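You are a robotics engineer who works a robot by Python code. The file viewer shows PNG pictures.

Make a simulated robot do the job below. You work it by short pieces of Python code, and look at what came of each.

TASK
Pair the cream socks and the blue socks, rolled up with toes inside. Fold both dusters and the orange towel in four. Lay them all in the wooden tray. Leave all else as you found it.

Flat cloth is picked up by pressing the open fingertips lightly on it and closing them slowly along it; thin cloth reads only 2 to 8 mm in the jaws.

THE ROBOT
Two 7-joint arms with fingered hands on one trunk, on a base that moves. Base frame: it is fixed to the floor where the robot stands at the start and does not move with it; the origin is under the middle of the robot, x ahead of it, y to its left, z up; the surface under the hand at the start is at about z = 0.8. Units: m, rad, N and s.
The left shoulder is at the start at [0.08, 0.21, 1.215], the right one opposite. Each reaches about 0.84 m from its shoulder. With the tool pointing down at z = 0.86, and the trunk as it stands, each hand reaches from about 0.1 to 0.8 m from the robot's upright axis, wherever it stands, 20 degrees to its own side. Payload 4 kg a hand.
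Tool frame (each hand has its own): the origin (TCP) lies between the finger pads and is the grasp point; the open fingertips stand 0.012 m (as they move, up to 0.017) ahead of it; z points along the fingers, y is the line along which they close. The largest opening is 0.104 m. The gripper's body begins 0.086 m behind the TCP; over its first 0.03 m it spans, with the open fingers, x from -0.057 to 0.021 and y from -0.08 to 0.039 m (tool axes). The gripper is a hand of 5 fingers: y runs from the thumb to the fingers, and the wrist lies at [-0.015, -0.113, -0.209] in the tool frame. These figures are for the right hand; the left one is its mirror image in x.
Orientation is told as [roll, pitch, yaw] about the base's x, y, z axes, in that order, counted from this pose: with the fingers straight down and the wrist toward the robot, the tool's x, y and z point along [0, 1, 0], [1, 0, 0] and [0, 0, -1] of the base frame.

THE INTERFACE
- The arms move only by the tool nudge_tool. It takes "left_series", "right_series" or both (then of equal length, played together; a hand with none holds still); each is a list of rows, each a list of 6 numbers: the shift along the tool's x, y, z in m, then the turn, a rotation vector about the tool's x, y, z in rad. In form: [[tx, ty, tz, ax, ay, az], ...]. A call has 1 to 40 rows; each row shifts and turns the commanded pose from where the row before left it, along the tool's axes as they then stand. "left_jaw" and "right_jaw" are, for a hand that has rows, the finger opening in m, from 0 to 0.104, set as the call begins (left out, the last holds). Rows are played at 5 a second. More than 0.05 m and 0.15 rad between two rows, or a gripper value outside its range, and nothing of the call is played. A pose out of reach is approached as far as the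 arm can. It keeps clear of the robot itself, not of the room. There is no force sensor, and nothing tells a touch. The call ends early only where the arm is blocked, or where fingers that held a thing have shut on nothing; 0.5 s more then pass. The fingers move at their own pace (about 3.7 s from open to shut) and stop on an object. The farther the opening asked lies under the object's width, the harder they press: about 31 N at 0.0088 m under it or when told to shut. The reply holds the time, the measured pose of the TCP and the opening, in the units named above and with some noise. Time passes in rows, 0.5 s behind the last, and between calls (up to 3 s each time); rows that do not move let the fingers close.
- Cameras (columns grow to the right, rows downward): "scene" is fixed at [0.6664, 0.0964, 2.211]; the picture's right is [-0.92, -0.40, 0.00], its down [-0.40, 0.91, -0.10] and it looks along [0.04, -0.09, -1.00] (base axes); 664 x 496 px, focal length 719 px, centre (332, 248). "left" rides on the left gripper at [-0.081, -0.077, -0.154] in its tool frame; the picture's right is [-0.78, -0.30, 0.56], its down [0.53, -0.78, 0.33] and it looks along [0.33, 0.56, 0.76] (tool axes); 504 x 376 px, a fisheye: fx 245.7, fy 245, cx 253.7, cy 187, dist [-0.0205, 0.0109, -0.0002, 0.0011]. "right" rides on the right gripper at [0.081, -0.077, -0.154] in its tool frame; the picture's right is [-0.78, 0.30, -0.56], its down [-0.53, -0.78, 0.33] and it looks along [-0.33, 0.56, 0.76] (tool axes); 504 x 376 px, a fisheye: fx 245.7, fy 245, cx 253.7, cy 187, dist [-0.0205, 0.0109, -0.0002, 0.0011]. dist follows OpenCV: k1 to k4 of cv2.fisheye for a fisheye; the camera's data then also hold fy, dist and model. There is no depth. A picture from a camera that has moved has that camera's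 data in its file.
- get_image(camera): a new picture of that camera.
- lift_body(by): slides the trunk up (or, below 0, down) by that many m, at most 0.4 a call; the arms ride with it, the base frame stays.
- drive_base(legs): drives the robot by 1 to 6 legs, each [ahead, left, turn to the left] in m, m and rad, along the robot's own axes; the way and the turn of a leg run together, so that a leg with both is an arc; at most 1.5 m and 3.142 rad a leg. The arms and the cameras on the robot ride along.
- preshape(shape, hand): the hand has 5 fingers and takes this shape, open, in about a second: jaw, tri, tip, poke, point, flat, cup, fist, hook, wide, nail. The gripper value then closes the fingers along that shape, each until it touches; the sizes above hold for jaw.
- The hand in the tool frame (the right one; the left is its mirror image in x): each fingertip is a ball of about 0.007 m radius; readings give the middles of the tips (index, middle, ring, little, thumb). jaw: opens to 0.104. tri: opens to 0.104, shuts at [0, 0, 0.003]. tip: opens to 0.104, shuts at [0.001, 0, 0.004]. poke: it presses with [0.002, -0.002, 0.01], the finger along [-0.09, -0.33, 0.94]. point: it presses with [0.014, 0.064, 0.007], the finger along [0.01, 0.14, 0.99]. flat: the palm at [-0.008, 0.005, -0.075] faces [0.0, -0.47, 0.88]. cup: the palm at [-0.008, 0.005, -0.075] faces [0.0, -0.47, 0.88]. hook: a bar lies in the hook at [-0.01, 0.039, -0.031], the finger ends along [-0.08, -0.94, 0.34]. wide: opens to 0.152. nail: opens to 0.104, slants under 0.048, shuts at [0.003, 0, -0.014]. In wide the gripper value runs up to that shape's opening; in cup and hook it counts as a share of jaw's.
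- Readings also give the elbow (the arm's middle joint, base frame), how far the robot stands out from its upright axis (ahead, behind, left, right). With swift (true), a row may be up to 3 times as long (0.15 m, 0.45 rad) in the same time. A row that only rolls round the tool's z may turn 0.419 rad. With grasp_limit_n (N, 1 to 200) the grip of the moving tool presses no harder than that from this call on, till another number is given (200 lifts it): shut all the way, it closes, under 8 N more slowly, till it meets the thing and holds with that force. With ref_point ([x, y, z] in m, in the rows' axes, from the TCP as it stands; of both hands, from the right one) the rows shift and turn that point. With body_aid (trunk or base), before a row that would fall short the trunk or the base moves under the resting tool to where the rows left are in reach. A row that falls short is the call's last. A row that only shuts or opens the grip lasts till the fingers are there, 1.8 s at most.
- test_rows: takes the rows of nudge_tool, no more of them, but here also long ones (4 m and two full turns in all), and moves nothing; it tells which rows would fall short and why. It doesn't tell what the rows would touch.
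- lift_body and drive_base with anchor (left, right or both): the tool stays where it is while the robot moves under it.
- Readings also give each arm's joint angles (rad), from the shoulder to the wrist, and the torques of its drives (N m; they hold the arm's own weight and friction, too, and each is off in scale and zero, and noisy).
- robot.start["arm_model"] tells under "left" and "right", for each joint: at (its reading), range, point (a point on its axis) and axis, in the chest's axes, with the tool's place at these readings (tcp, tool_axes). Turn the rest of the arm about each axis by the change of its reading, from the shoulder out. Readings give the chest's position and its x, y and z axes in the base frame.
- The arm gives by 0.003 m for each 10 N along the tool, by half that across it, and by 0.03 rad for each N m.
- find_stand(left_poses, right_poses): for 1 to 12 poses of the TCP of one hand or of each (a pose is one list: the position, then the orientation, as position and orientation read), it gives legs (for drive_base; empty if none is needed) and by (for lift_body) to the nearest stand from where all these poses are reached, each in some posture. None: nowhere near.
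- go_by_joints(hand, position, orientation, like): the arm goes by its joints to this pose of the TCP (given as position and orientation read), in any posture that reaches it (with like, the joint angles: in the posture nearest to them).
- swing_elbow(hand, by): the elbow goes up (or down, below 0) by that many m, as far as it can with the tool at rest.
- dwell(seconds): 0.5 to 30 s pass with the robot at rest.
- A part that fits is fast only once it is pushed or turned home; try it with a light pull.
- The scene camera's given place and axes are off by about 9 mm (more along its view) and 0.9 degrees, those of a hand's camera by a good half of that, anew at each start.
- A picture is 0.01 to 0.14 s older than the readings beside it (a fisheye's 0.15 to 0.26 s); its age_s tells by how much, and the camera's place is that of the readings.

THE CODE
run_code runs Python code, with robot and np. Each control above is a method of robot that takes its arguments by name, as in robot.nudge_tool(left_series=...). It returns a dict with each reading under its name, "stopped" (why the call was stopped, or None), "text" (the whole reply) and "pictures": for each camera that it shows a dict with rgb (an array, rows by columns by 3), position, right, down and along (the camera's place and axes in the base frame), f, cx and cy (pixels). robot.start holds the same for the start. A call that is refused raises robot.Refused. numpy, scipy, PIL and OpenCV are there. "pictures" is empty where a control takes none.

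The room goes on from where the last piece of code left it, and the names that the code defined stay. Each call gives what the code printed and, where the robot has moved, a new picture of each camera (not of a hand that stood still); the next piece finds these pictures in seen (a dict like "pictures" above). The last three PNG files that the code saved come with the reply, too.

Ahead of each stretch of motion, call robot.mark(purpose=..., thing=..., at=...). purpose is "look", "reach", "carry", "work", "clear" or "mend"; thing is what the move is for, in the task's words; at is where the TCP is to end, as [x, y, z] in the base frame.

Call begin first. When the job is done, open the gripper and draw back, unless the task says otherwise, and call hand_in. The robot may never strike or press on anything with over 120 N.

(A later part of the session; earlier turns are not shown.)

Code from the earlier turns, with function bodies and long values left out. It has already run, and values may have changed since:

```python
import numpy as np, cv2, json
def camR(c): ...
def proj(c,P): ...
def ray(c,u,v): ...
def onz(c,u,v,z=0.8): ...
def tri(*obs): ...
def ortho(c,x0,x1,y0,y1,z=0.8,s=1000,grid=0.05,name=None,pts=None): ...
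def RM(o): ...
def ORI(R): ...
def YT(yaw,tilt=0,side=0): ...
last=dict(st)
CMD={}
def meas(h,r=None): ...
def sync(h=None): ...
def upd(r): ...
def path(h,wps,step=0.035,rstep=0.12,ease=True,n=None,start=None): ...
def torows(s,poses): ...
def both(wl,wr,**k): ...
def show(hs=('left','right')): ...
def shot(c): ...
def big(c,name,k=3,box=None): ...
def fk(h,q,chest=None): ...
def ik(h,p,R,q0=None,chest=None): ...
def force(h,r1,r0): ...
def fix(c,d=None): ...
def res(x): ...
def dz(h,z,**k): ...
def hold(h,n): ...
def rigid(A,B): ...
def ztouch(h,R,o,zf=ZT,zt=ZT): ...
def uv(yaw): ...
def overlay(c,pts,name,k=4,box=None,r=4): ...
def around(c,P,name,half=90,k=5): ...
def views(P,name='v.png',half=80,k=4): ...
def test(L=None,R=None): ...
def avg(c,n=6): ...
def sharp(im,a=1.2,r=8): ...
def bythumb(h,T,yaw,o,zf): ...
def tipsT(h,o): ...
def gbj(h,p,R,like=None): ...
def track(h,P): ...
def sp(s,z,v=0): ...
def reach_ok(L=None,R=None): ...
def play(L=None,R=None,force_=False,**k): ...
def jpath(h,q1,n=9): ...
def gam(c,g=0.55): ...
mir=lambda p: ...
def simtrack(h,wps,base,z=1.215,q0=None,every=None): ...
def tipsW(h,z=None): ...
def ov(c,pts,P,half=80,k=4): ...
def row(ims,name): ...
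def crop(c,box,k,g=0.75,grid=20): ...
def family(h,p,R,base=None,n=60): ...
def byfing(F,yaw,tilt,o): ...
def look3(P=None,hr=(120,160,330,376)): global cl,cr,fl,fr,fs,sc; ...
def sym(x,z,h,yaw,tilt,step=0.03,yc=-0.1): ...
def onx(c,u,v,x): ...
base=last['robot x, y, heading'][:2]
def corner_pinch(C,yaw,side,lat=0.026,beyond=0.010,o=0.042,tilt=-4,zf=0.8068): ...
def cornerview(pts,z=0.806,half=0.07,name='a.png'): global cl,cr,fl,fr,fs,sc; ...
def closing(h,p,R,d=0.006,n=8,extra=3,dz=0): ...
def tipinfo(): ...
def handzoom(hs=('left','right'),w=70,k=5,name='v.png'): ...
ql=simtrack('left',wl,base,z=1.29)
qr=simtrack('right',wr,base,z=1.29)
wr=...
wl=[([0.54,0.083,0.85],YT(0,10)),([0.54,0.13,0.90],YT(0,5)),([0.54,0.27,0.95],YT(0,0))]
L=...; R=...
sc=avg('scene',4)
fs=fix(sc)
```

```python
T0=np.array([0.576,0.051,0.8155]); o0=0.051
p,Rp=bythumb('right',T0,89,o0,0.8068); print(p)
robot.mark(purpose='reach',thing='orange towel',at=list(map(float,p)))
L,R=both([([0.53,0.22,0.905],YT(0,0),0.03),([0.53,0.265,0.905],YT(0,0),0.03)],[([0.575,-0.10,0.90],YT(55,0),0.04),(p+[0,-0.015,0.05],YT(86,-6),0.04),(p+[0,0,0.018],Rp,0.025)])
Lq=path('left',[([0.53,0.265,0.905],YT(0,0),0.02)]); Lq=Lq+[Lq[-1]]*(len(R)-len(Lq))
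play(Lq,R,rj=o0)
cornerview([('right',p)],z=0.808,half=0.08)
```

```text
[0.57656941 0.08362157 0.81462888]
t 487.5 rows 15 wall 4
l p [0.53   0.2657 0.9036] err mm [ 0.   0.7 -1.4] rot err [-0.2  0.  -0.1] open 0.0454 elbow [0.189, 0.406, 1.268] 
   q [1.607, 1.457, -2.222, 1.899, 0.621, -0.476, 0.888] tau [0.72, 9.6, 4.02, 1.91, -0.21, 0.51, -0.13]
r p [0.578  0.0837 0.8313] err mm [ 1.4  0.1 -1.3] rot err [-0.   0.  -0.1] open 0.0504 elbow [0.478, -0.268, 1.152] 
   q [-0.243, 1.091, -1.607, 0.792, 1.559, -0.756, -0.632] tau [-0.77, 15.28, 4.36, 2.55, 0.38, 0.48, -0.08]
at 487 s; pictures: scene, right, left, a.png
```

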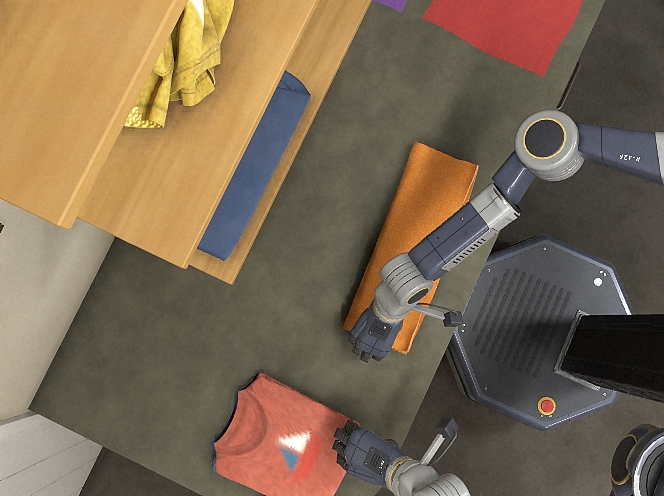

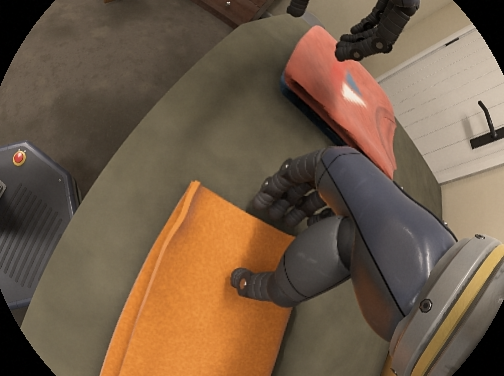

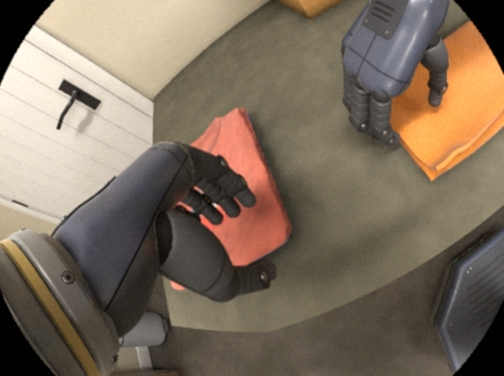

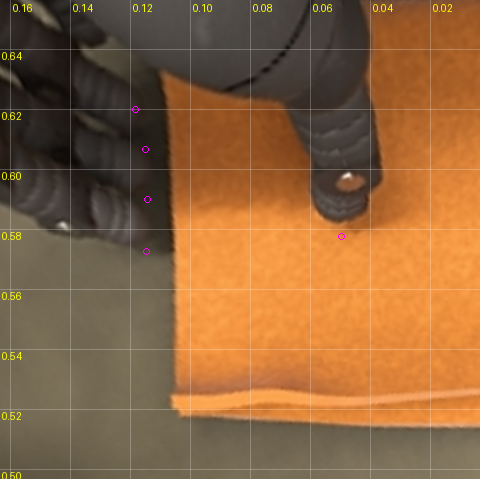

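```python
def scoop(h,T0,yaw,o0,zf=0.8068,oend=0.012,share=0.33,extra=3,dzT=0.0):
    d=np.array([np.cos(np.radians(yaw)),np.sin(np.radians(yaw)),0]); out=[]; i=0
    while True:
        i+=1; o=max(o0-0.0056*i,oend); f=(o0-o)/(o0-oend)
        out.append(bythumb(h,T0+d*share*(o0-o)+np.array([0,0,dzT*f]),yaw,o,zf))
        if o<=oend: break
    return out+[out[-1]]*extra
T0=np.array([0.575,0.052,0.8152])
p,Rp=bythumb('right',T0,89,o0,0.8068)
play(None,path('right',[(p,Rp,0.006)]),quiet=True); print(tipsW('right').round(4), last['right_joint torques'])
play(None,scoop('right',T0,89,o0,dzT=-0.001),rj=0.0,grasp_limit_n=12)
def tipinfo(hs=('left','right')):
    for h in hs:
        T=np.array(last[h+'_fingertips']); print(h,'open',last[h+'_opening'],'tips',T[[0,1,2,4]].tolist(),'idx-thumb',np.linalg.norm(T[0]-T[4]).round(4),'mid-thumb',np.linalg.norm(T[1]-T[4]).round(4),'z',tipsW(h)[:,2].round(4))
tipinfo(['right']); look3(meas('right')[0])
```

```text
[[0.5718 0.116  0.8081]
 [0.5893 0.1165 0.8074]
 [0.6061 0.117  0.8099]
 [0.6194 0.1204 0.8235]
 [0.577  0.0515 0.8158]] [0.1, 12.89, 2.66, 1.65, -0.1, 0.33, -0.12]
t 491.7 rows 10 wall 8
r p [0.5774 0.0803 0.8155] err mm [1.9 2.1 1.6] rot err [ 0.3 -0.3  0.2] open 0.0036 elbow [0.473, -0.237, 1.156] 
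   q [-0.361, 1.103, -1.609, 0.654, 1.541, -0.833, -0.611] tau [0.15, 13.07, 1.42, 0.99, -0.13, -0.03, -0.13]
right open 0.0036 tips [[0.0064, 0.0116, 0.004], [-0.0113, 0.0071, 0.0048], [-0.0281, 0.001, -0.0006], [-0.0005, -0.0151, 0.0042]] idx-thumb 0.0276 mid-thumb 0.0247 z [0.8088 0.8092 0.816  0.8281 0.8151]
at 492 s; pictures: scene, right, v.png
```

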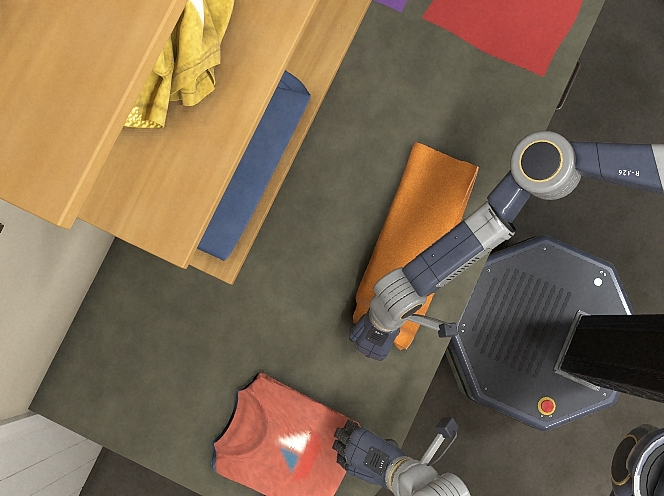

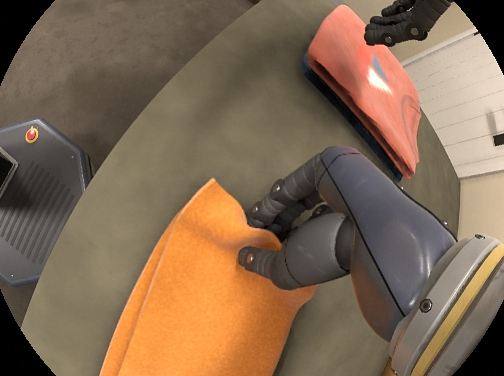

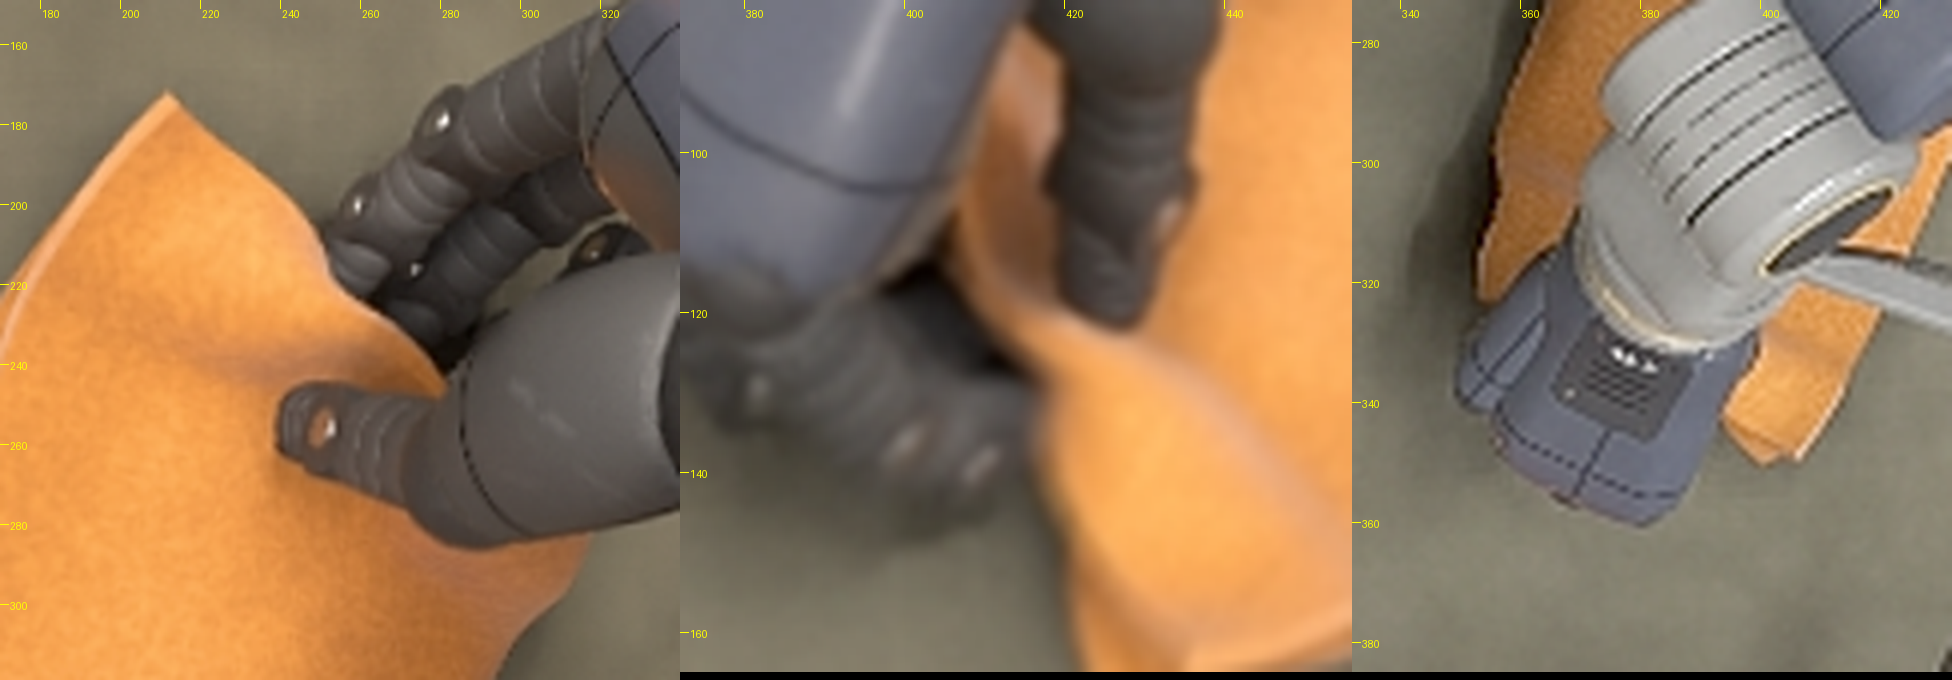

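```python
robot.mark(purpose='work',thing='orange towel',at=[0.591,-0.245,0.845])
p=CMD['right'][0]; Rp=CMD['right'][1]
play(None,path('right',[(p+[0,0,0.008],Rp,0.004),([0.577,0.066,0.858],YT(90,-14),0.015)]))
tipinfo(['right']); 
cl=avg('left',8); cr=avg('right',3); sc=avg('scene',3)
row([crop(cl,(340,40,500,200),5,g=0.85),crop(cr,(130,150,330,350),4,g=0.85)],'v.png')
```

```text
t 494.3 rows 7 wall 8
r p [0.5787 0.0667 0.8563] err mm [ 1.7  0.7 -1.7] rot err [-0.3 -0.2  0.1] open 0.0 elbow [0.489, -0.262, 1.178] 
   q [-0.255, 1.182, -1.655, 0.831, 1.534, -0.895, -0.532] tau [-0.59, 15.02, 4.26, 2.12, 0.22, 0.4, -0.08]
right open 0.0 tips [[0.0054, 0.0041, 0.0042], [-0.0111, 0.0057, 0.004], [-0.0281, 0.001, -0.0006], [0.0001, -0.0137, 0.0038]] idx-thumb 0.0186 mid-thumb 0.0224 z [0.8512 0.851  0.8567 0.8688 0.856 ]
at 494 s; pictures: scene, right, v.png
```

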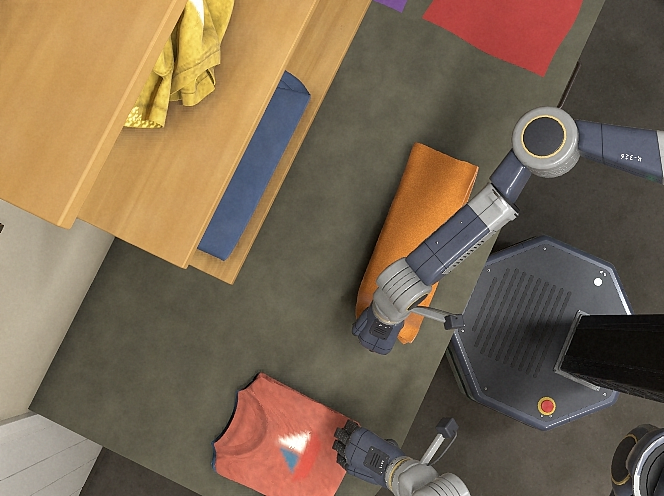

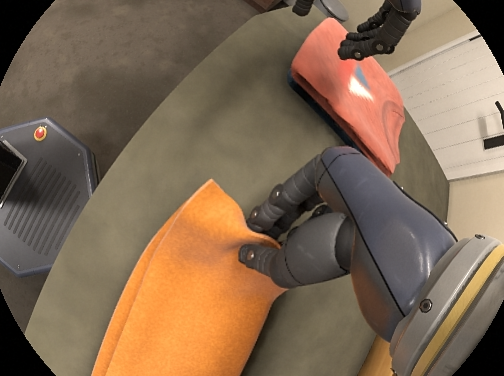

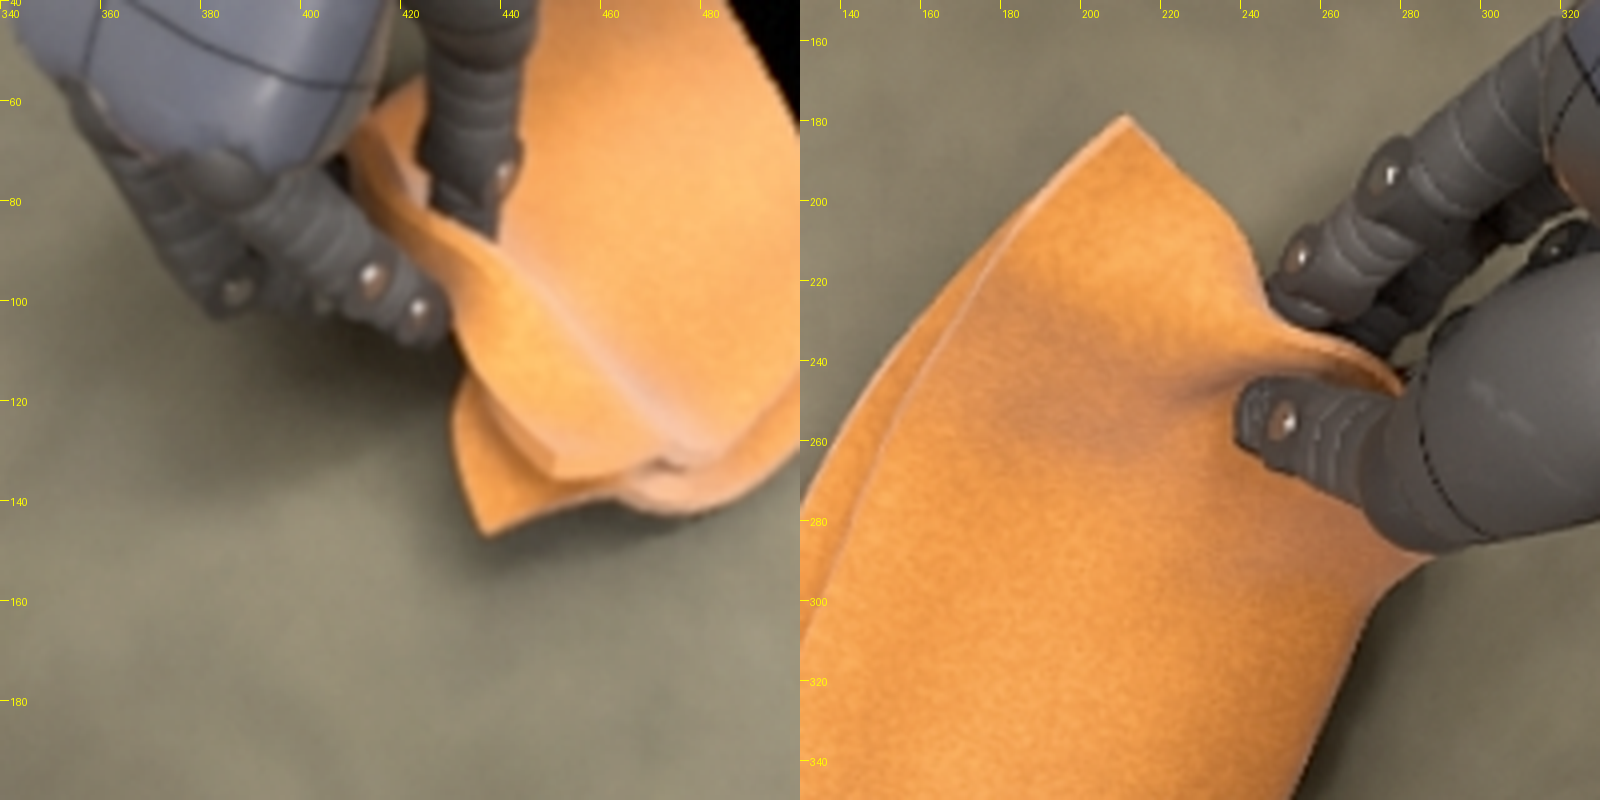

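```python
wr=[([0.579,0.02,0.912],YT(91,-8),0.028),([0.583,-0.09,0.945],YT(92,2),0.028),([0.587,-0.19,0.905],YT(94,12),0.028),([0.590,-0.2385,0.843],YT(95,18),0.018)]
q=simtrack('right',wr,base,z=1.29)
play(None,path('right',wr)); tipinfo(['right'])
cl=avg('left',8); cr=avg('right',3); sc=avg('scene',3); fs=fix(sc); fr=fix(cr)
row([ortho(fs,0.48,0.72,-0.34,-0.04,z=0.815,s=2400,grid=0.02),ortho(fr,0.48,0.72,-0.34,-0.04,z=0.81,s=2400,grid=0.02)],'a.png')
```

```text
r [0.579 0.02  0.912] [ 0.04  1.23 -1.65  1.16  1.54 -0.91 -0.53] 0.0 elbow [ 0.5  -0.34  1.19] wrist [ 0.6  -0.06  1.14]
r [ 0.583 -0.09   0.945] [ 0.52  1.16 -1.63  1.44  1.66 -0.95 -0.83] 0.0 elbow [ 0.44 -0.47  1.17] wrist [ 0.6  -0.21  1.15]
r [ 0.587 -0.19   0.905] [ 0.84  0.98 -1.61  1.32  1.85 -1.11 -1.38] 0.0 elbow [ 0.37 -0.51  1.12] wrist [ 0.61 -0.34  1.09]
r [ 0.59  -0.238  0.843] [ 0.87  0.86 -1.56  1.02  1.96 -1.24 -1.76] 0.0 elbow [ 0.35 -0.5   1.1 ] wrist [ 0.62 -0.41  1.01]
t 498.2 rows 17 wall 16
r p [ 0.5915 -0.2386  0.8419] err mm [ 1.5 -0.1 -1.1] rot err [-0.2 -0.2  0.1] open 0.0 elbow [0.346, -0.5, 1.095] 
   q [0.869, 0.864, -1.562, 1.026, 1.955, -1.236, -1.761] tau [-0.1, 10.27, 3.59, 4.03, 1.08, -0.36, -0.09]
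right open 0.0 tips [[0.0073, 0.0059, 0.0045], [-0.0107, 0.0071, 0.0048], [-0.0281, 0.001, -0.0006], [0.0015, -0.0108, 0.0029]] idx-thumb 0.0178 mid-thumb 0.0217 z [0.8394 0.8395 0.8429 0.8555 0.8358]
at 498 s; pictures: scene, right, a.png
```

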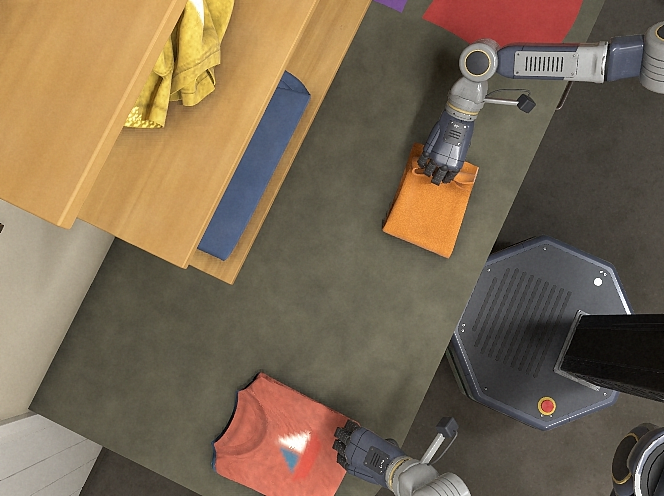

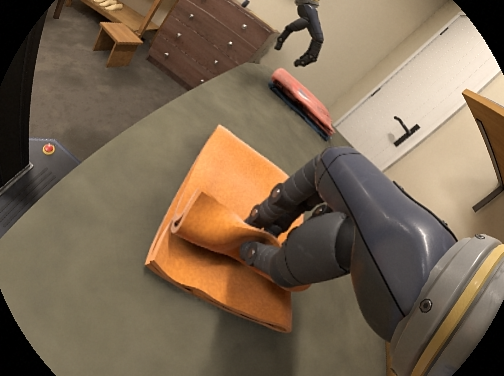

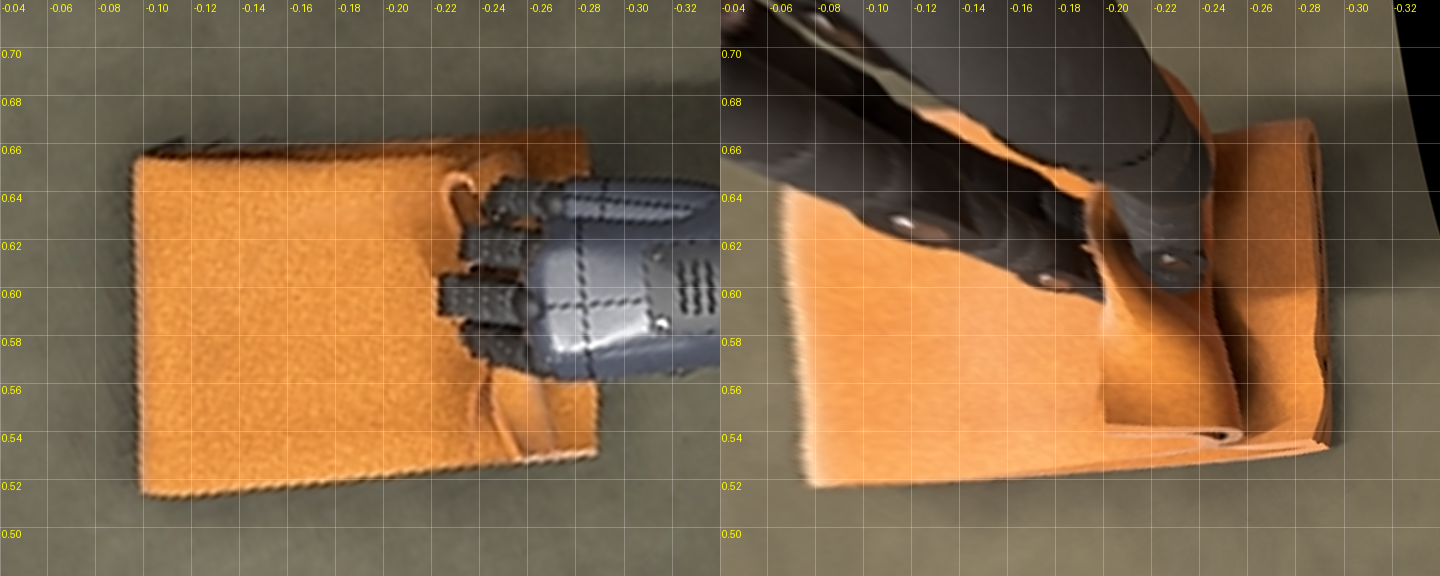

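```python
robot.mark(purpose='clear',thing='orange towel',at=[0.61,-0.26,0.91])
wr=[([0.590,-0.245,0.846],YT(95,15),0.002),([0.591,-0.278,0.853],YT(95,8),0.010),([0.595,-0.292,0.885],YT(85,4),0.02),([0.615,-0.27,0.915],YT(55,0),0.03)]
play(None,path('right',wr),rj=0.055)
cl=avg('left',8); cr=avg('right',3); sc=avg('scene',3); fs=fix(sc); fr=fix(cr)
row([ortho(fs,0.48,0.72,-0.34,-0.04,z=0.815,s=2400,grid=0.02),ortho(fr,0.48,0.72,-0.34,-0.04,z=0.82,s=2400,grid=0.02)],'a.png')
```

```text
t 501.8 rows 16 wall 10
r p [ 0.6166 -0.2701  0.9148] err mm [ 1.6 -0.1 -0.2] rot err [ 0.1  0.1 -0.1] open 0.0551 elbow [0.33, -0.559, 1.163] 
   q [1.061, 1.117, -1.759, 1.599, 1.389, -0.815, -0.471] tau [-0.14, 10.35, 4.4, 3.58, 0.23, 0.7, -0.02]
at 502 s; pictures: scene, right, a.png
```

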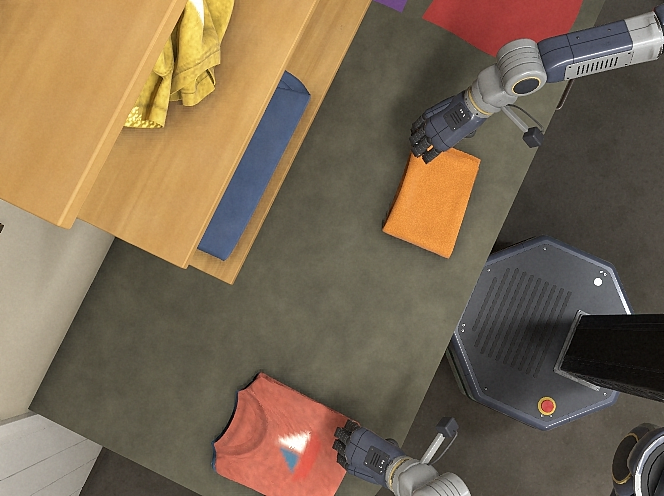

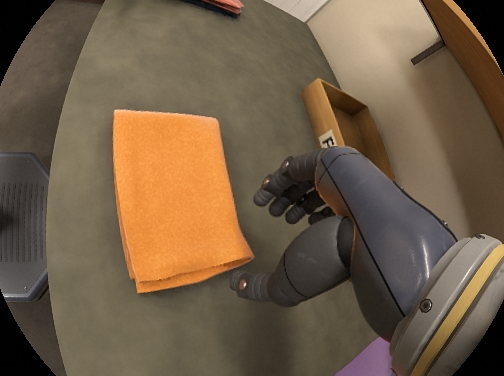

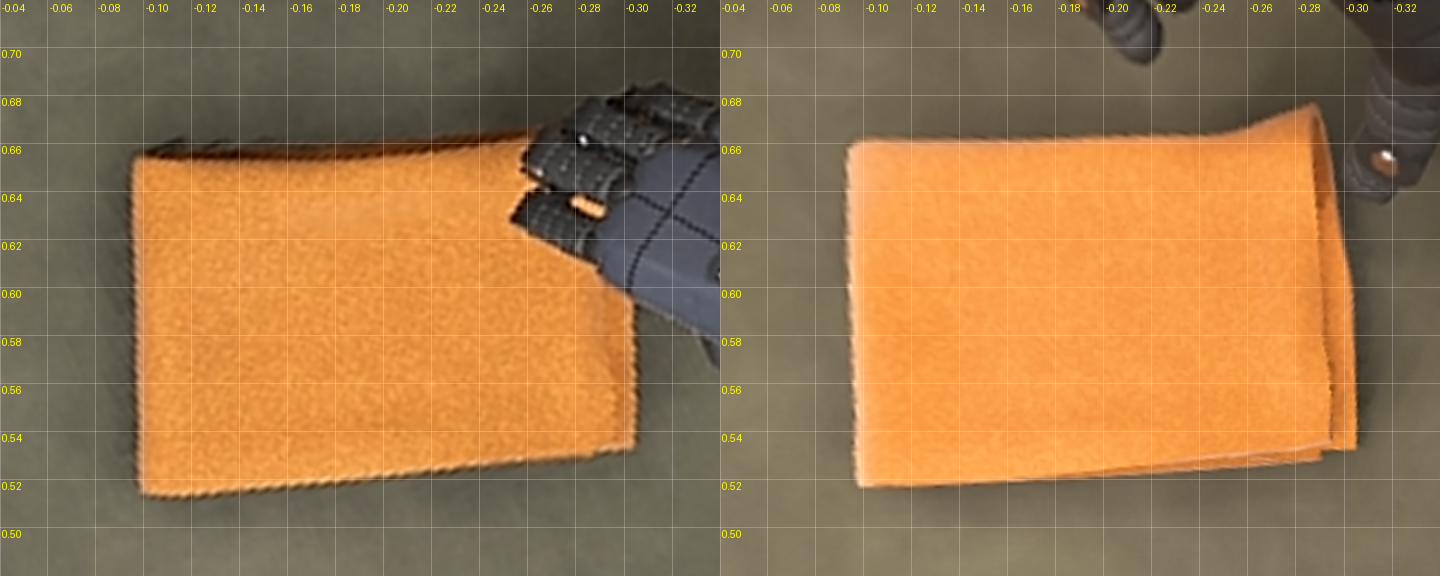

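```python
T0=np.array([0.601,-0.198,0.8245]); o0=0.057
p,Rp=bythumb('right',T0,4,o0,0.8068); sq=scoop('right',T0,4,o0,oend=0.024,dzT=-0.002)
q=simtrack('right',[(p+[0,0,0.03],Rp),(p,Rp),sq[-1],([0.66,-0.18,0.90],YT(2,0)),([0.70,-0.165,0.96],YT(0,25))],base,z=1.29)
for b in ([0.285,-0.035],):
    d=np.array(b)-np.array(base)
    simtrack('right',[([0.70+d[0],-0.165+d[1],0.96],YT(0,25)),([0.93,-0.097,0.96],YT(-2,34)),([1.0,-0.097,0.92],YT(-2,32)),([1.035,-0.097,0.85],YT(-2,28))],b,z=1.29,q0=q)
    simtrack('right',[([0.70+d[0],-0.165+d[1],0.96],YT(0,25)),([0.93,-0.097,0.96],YT(-2,34)),([1.0,-0.097,0.92],YT(-2,32)),([1.035,-0.097,0.85],YT(-2,28))],b,z=1.23,q0=q)
ortho(fr,0.80,1.14,-0.42,0.10,z=0.863,s=1800,grid=0.02,name='a.png')
```

```text
r [ 0.636 -0.196  0.849] [ 0.58  0.89 -1.6   1.42  0.58 -1.18  0.9 ] 0.0 elbow [ 0.4  -0.46  1.1 ] wrist [ 0.58 -0.21  1.08]
r [ 0.636 -0.196  0.819] [ 0.57  0.85 -1.63  1.34  0.55 -1.11  0.9 ] 0.0 elbow [ 0.39 -0.45  1.09] wrist [ 0.58 -0.21  1.05]
r [ 0.63  -0.196  0.818] [ 0.48  0.9  -1.55  1.22  0.75 -1.19  0.78] 0.0 elbow [ 0.41 -0.44  1.1 ] wrist [ 0.61 -0.21  1.05]
r [ 0.66 -0.18  0.9 ] [ 0.6   0.89 -1.6   1.57  0.34 -1.2   1.07] 0.0 elbow [ 0.4  -0.46  1.1 ] wrist [ 0.55 -0.2   1.11]
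r [ 0.7   -0.165  0.96 ] [ 0.61  0.83 -1.67  1.67 -0.21 -1.16  1.34] 0.0 elbow [ 0.39 -0.45  1.09] wrist [ 0.51 -0.18  1.1 ]
r [ 0.852 -0.099  0.96 ] [ 0.61  0.83 -1.67  1.67 -0.21 -1.16  1.34] 0.0 elbow [ 0.54 -0.39  1.09] wrist [ 0.66 -0.11  1.1 ]
r [ 0.93  -0.097  0.96 ] [ 0.44  0.87 -1.58  1.37 -0.38 -1.    1.52] 0.0 elbow [ 0.56 -0.36  1.1 ] wrist [ 0.72 -0.1   1.07]
r [ 1.    -0.097  0.92 ] [ 0.23  0.94 -1.49  0.95 -0.34 -0.77  1.62] 0.0 elbow [ 0.6  -0.32  1.11] wrist [ 0.79 -0.1   1.04]
r [ 1.035 -0.097  0.85 ] [-0.05  0.97 -1.44  0.41 -0.37 -0.49  1.82] 0.0 elbow [ 0.61 -0.25  1.12] wrist [ 0.84 -0.11  0.98]
r [ 0.852 -0.099  0.96 ] [ 0.57  0.93 -1.56  1.78 -0.07 -1.28  1.25] 0.0 elbow [ 0.56 -0.39  1.05] wrist [ 0.66 -0.11  1.1 ]
r [ 0.93  -0.097  0.96 ] [ 0.45  0.96 -1.51  1.5  -0.24 -1.1   1.39] 0.0 elbow [ 0.58 -0.37  1.06] wrist [ 0.72 -0.1   1.07]
r [ 1.    -0.097  0.92 ] [ 0.29  1.01 -1.45  1.11 -0.19 -0.86  1.44] 0.0 elbow [ 0.6  -0.34  1.07] wrist [ 0.79 -0.1   1.04]
r [ 1.035 -0.097  0.85 ] [ 0.1   1.01 -1.42  0.7  -0.18 -0.63  1.54] 0.0 elbow [ 0.62 -0.29  1.07] wrist [ 0.84 -0.11  0.98]
at 502 s; pictures: a.png
```

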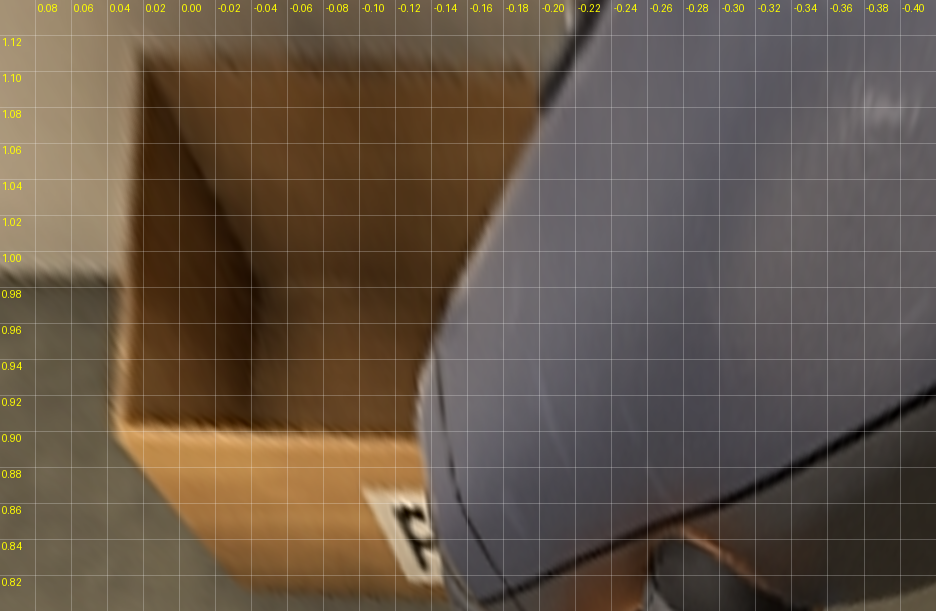

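```python
robot.mark(purpose='reach',thing='orange towel',at=list(map(float,p)))
L,R=both([([0.52,0.235,0.985],YT(0,8),0.03)],[(p+[0,0,0.083],Rp,0.03)])
play(L,R,rj=o0)
upd(robot.lift_body(by=-0.06)); sync()
print(CMD['right'][0],CMD['left'][0],last['chest position'])
cornerview([('right',p)],z=0.82,half=0.12)
```

```text
t 504.8 rows 10 wall 3
l p [0.5203 0.2349 0.9836] err mm [ 0.3 -0.1 -1.4] rot err [-0.2 -0.  -0.1] open 0.0454 elbow [0.136, 0.397, 1.28] 
   q [1.78, 1.504, -2.089, 2.173, 0.548, -0.562, 0.932] tau [0.4, 8.74, 3.69, 1.79, -0.3, 0.56, -0.1]
r p [ 0.6383 -0.1956  0.9   ] err mm [ 2.2 -0.1 -2.1] rot err [-0.1  0.1  0. ] open 0.0572 elbow [0.42, -0.472, 1.138] 
   q [0.581, 1.038, -1.609, 1.522, 0.709, -1.265, 0.956] tau [-0.04, 11.06, 4.17, 3.7, -0.57, 0.4, -0.08]
[ 0.638  -0.1958  0.8401] [0.5199 0.2348 0.9241] [0.1372, -0.1017, 1.2295]
at 506 s; pictures: scene, right, left, a.png
```

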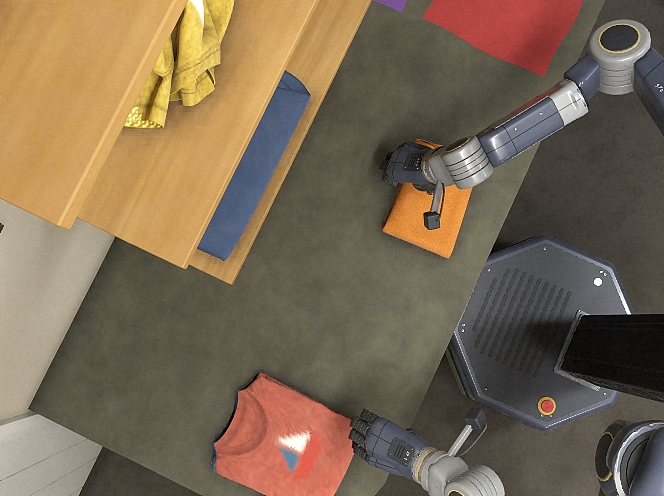

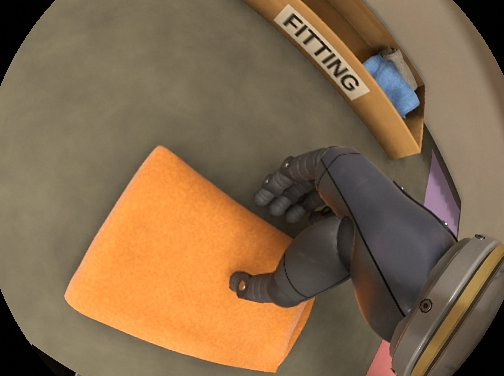

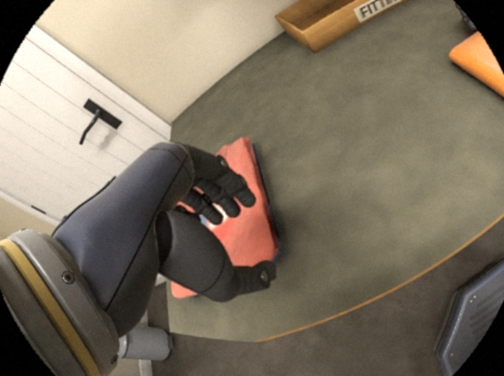

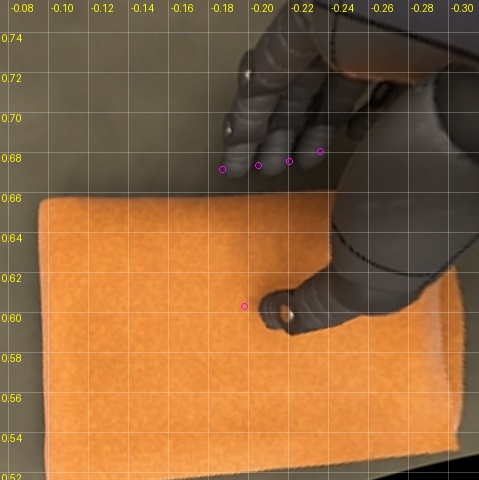

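```python
T0=np.array([0.601,-0.198,0.823]); p,Rp=bythumb('right',T0,4,o0,0.8068)
play(None,path('right',[(p,Rp,0.007)]),quiet=True); print(tipsW('right').round(4), last['right_joint torques'])
play(None,scoop('right',T0,4,o0,oend=0.022,dzT=-0.003,extra=4),rj=0.0,grasp_limit_n=15)
tipinfo(['right']); look3(meas('right')[0])
```

```text
[[ 0.6691 -0.1879  0.8085]
 [ 0.6721 -0.2046  0.8079]
 [ 0.674  -0.2202  0.8127]
 [ 0.6791 -0.2356  0.8234]
 [ 0.6012 -0.198   0.8242]] [-0.82, 9.63, 3.53, 2.82, -0.14, 0.2, -0.1]
t 510.4 rows 11 wall 14
r p [ 0.6313 -0.1966  0.8173] err mm [ 0.9 -0.7  0.6] rot err [-0.1 -0.1 -0.2] open 0.0 elbow [0.424, -0.461, 1.073] 
   q [0.539, 1.021, -1.593, 1.417, 0.792, -1.274, 0.89] tau [-0.44, 10.43, 3.23, 3.31, -0.1, 0.25, -0.01]
right open 0.0 tips [[0.0057, 0.0036, 0.0038], [-0.0115, 0.0029, 0.0056], [-0.0264, -0.0006, -0.0012], [0.0001, -0.022, 0.0044]] idx-thumb 0.0262 mid-thumb 0.0275 z [0.8125 0.8111 0.8187 0.8284 0.8206]
at 511 s; pictures: scene, right, v.png
```

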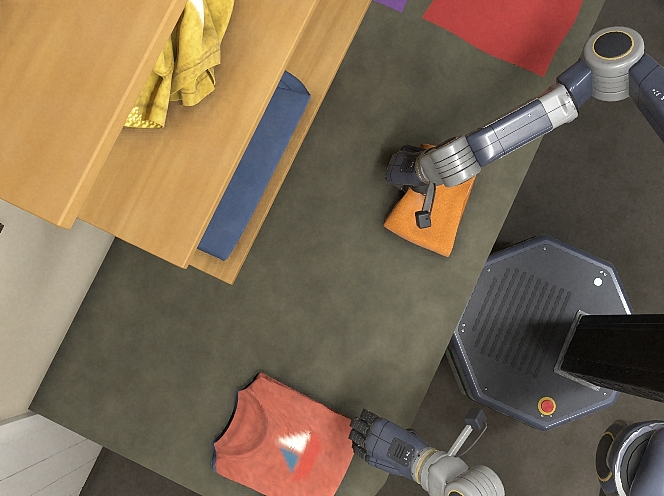

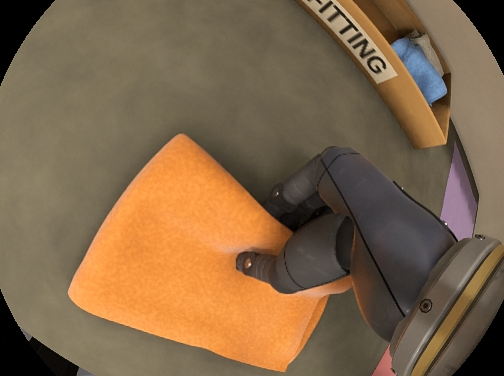

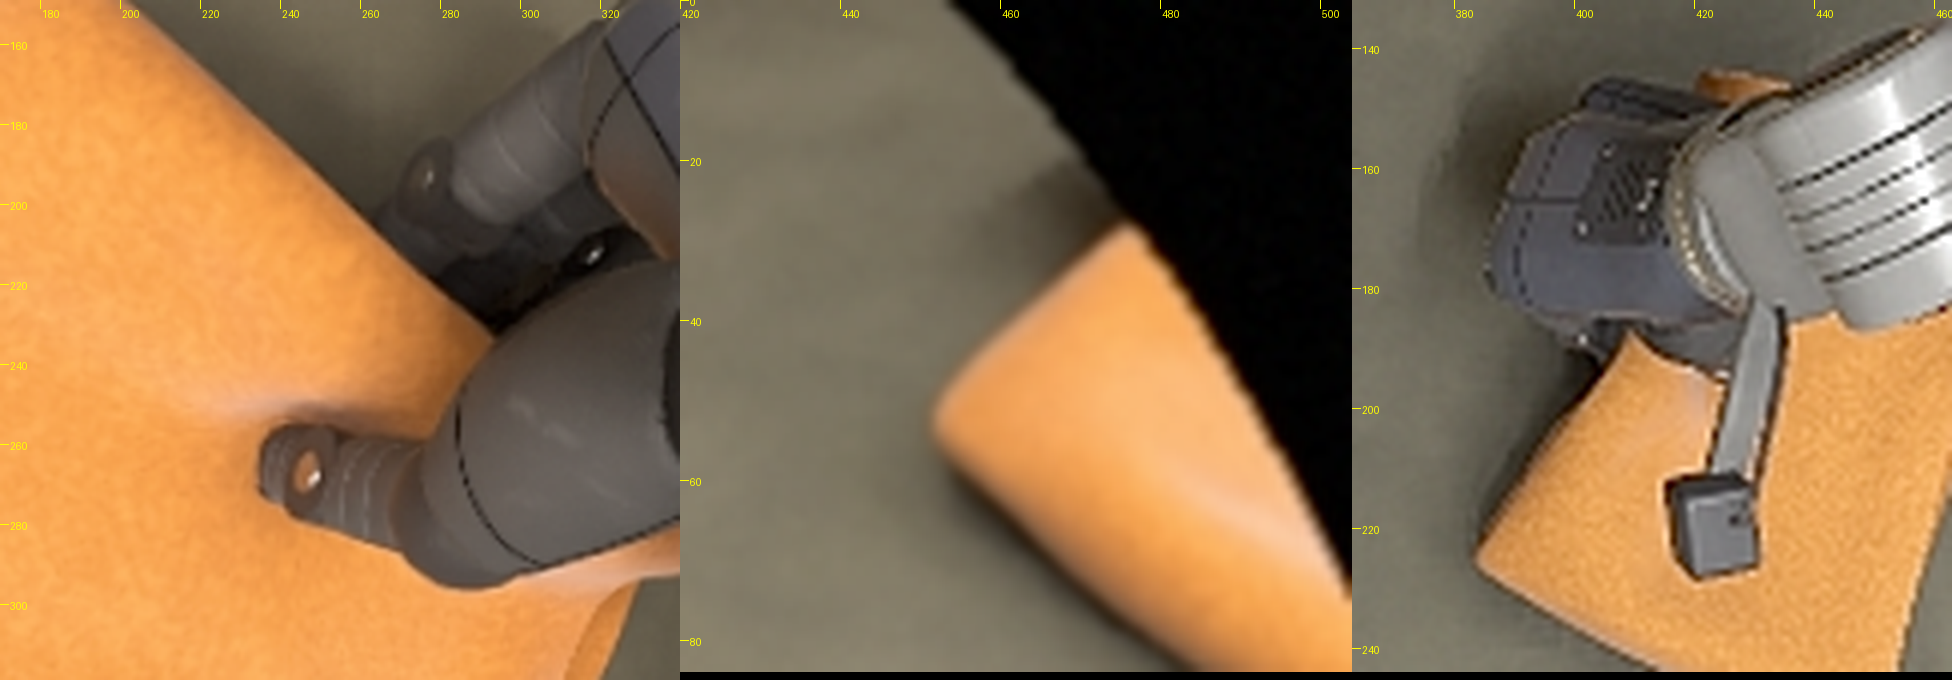

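```python
robot.mark(purpose='carry',thing='orange towel',at=[1.03,-0.097,0.85])
p,Rp=CMD['right']
play(None,path('right',[(p+[0,0,0.008],Rp,0.004),([0.645,-0.188,0.885],YT(3,-14),0.018)]))
tipinfo(['right']); 
cl=avg('left',8); cr=avg('right',3); sc=avg('scene',3)
row([crop(cl,(384,0,504,120),6,g=0.85),crop(cr,(40,110,400,376),3,g=0.85)],'v.png')
```

```text
t 513.4 rows 8 wall 15
r p [ 0.6447 -0.1881  0.8847] err mm [-0.3 -0.1 -0.3] rot err [-0.1  0.4  0. ] open 0.0 elbow [0.437, -0.4681, 1.101] 
   q [0.534, 1.124, -1.531, 1.545, 0.798, -1.365, 0.97] tau [-0.73, 12.54, 4.85, 3.19, -0.36, 0.21, 0.01]
right open 0.0 tips [[0.0096, 0.0021, 0.0038], [-0.0136, 0.0032, 0.0056], [-0.0264, -0.0006, -0.0012], [0.0027, -0.0188, 0.0046]] idx-thumb 0.022 mid-thumb 0.0274 z [0.8805 0.8785 0.8861 0.8963 0.8849]
at 514 s; pictures: scene, right, v.png
```

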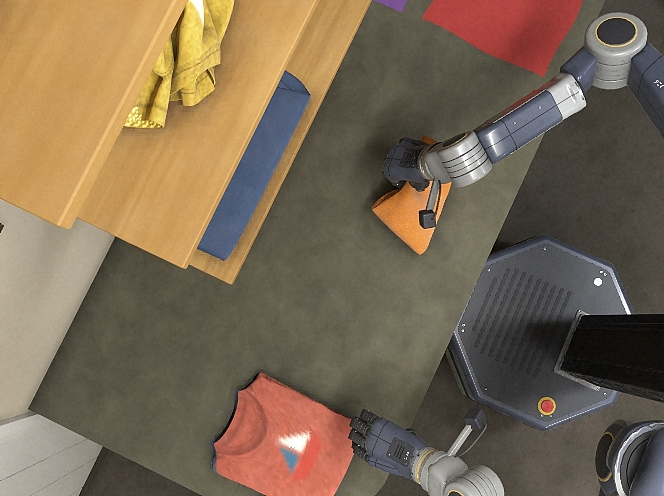

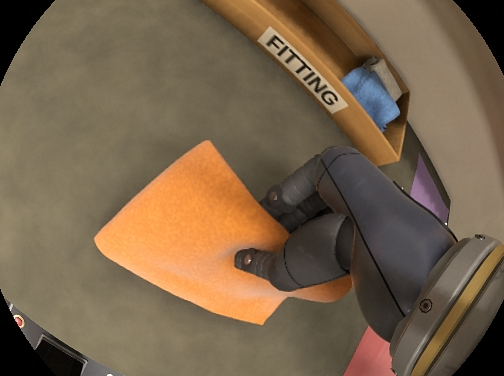

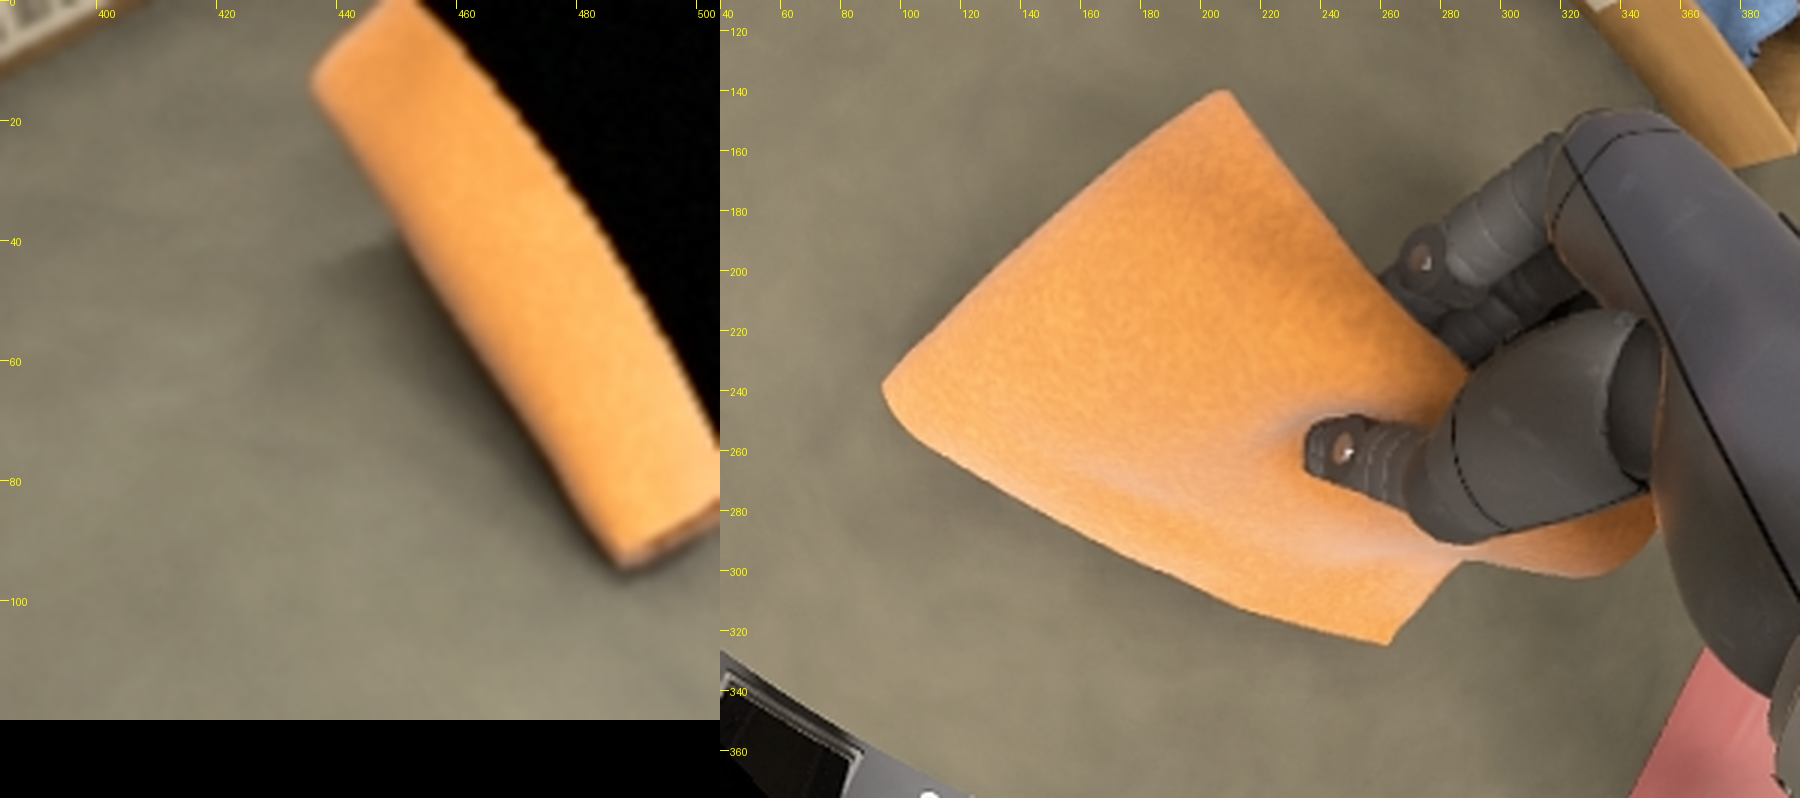

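```python
play(None,path('right',[([0.695,-0.165,0.922],YT(-1,10),0.02)]),quiet=True)
r=upd(robot.drive_base(legs=[[0.145,0.066,0.0]])); sync()
print(r['stopped'],last['robot x, y, heading'],CMD['right'][0],CMD['left'][0]); tipinfo(['right'])
cl=avg('left',8); cr=avg('right',3); sc=avg('scene',3); fs=fix(sc); fr=fix(cr); fl=fix(cl)
row([ortho(fs,0.70,0.95,-0.25,0.08,z=0.88,s=2200,grid=0.02),ortho(fr,0.75,1.13,-0.30,0.08,z=0.863,s=1800,grid=0.02)],'a.png')
```

```text
None [0.2794, -0.0389, -0.001] [ 0.8401 -0.0972  0.9221] [0.6649 0.3017 0.9235]
right open 0.0 tips [[0.0106, 0.0045, 0.0046], [-0.0102, 0.0041, 0.0063], [-0.0264, -0.0006, -0.0012], [0.0019, -0.0165, 0.0039]] idx-thumb 0.0227 mid-thumb 0.024 z [0.9184 0.9166 0.9231 0.9346 0.9154]
at 518 s; pictures: scene, right, left, a.png
```

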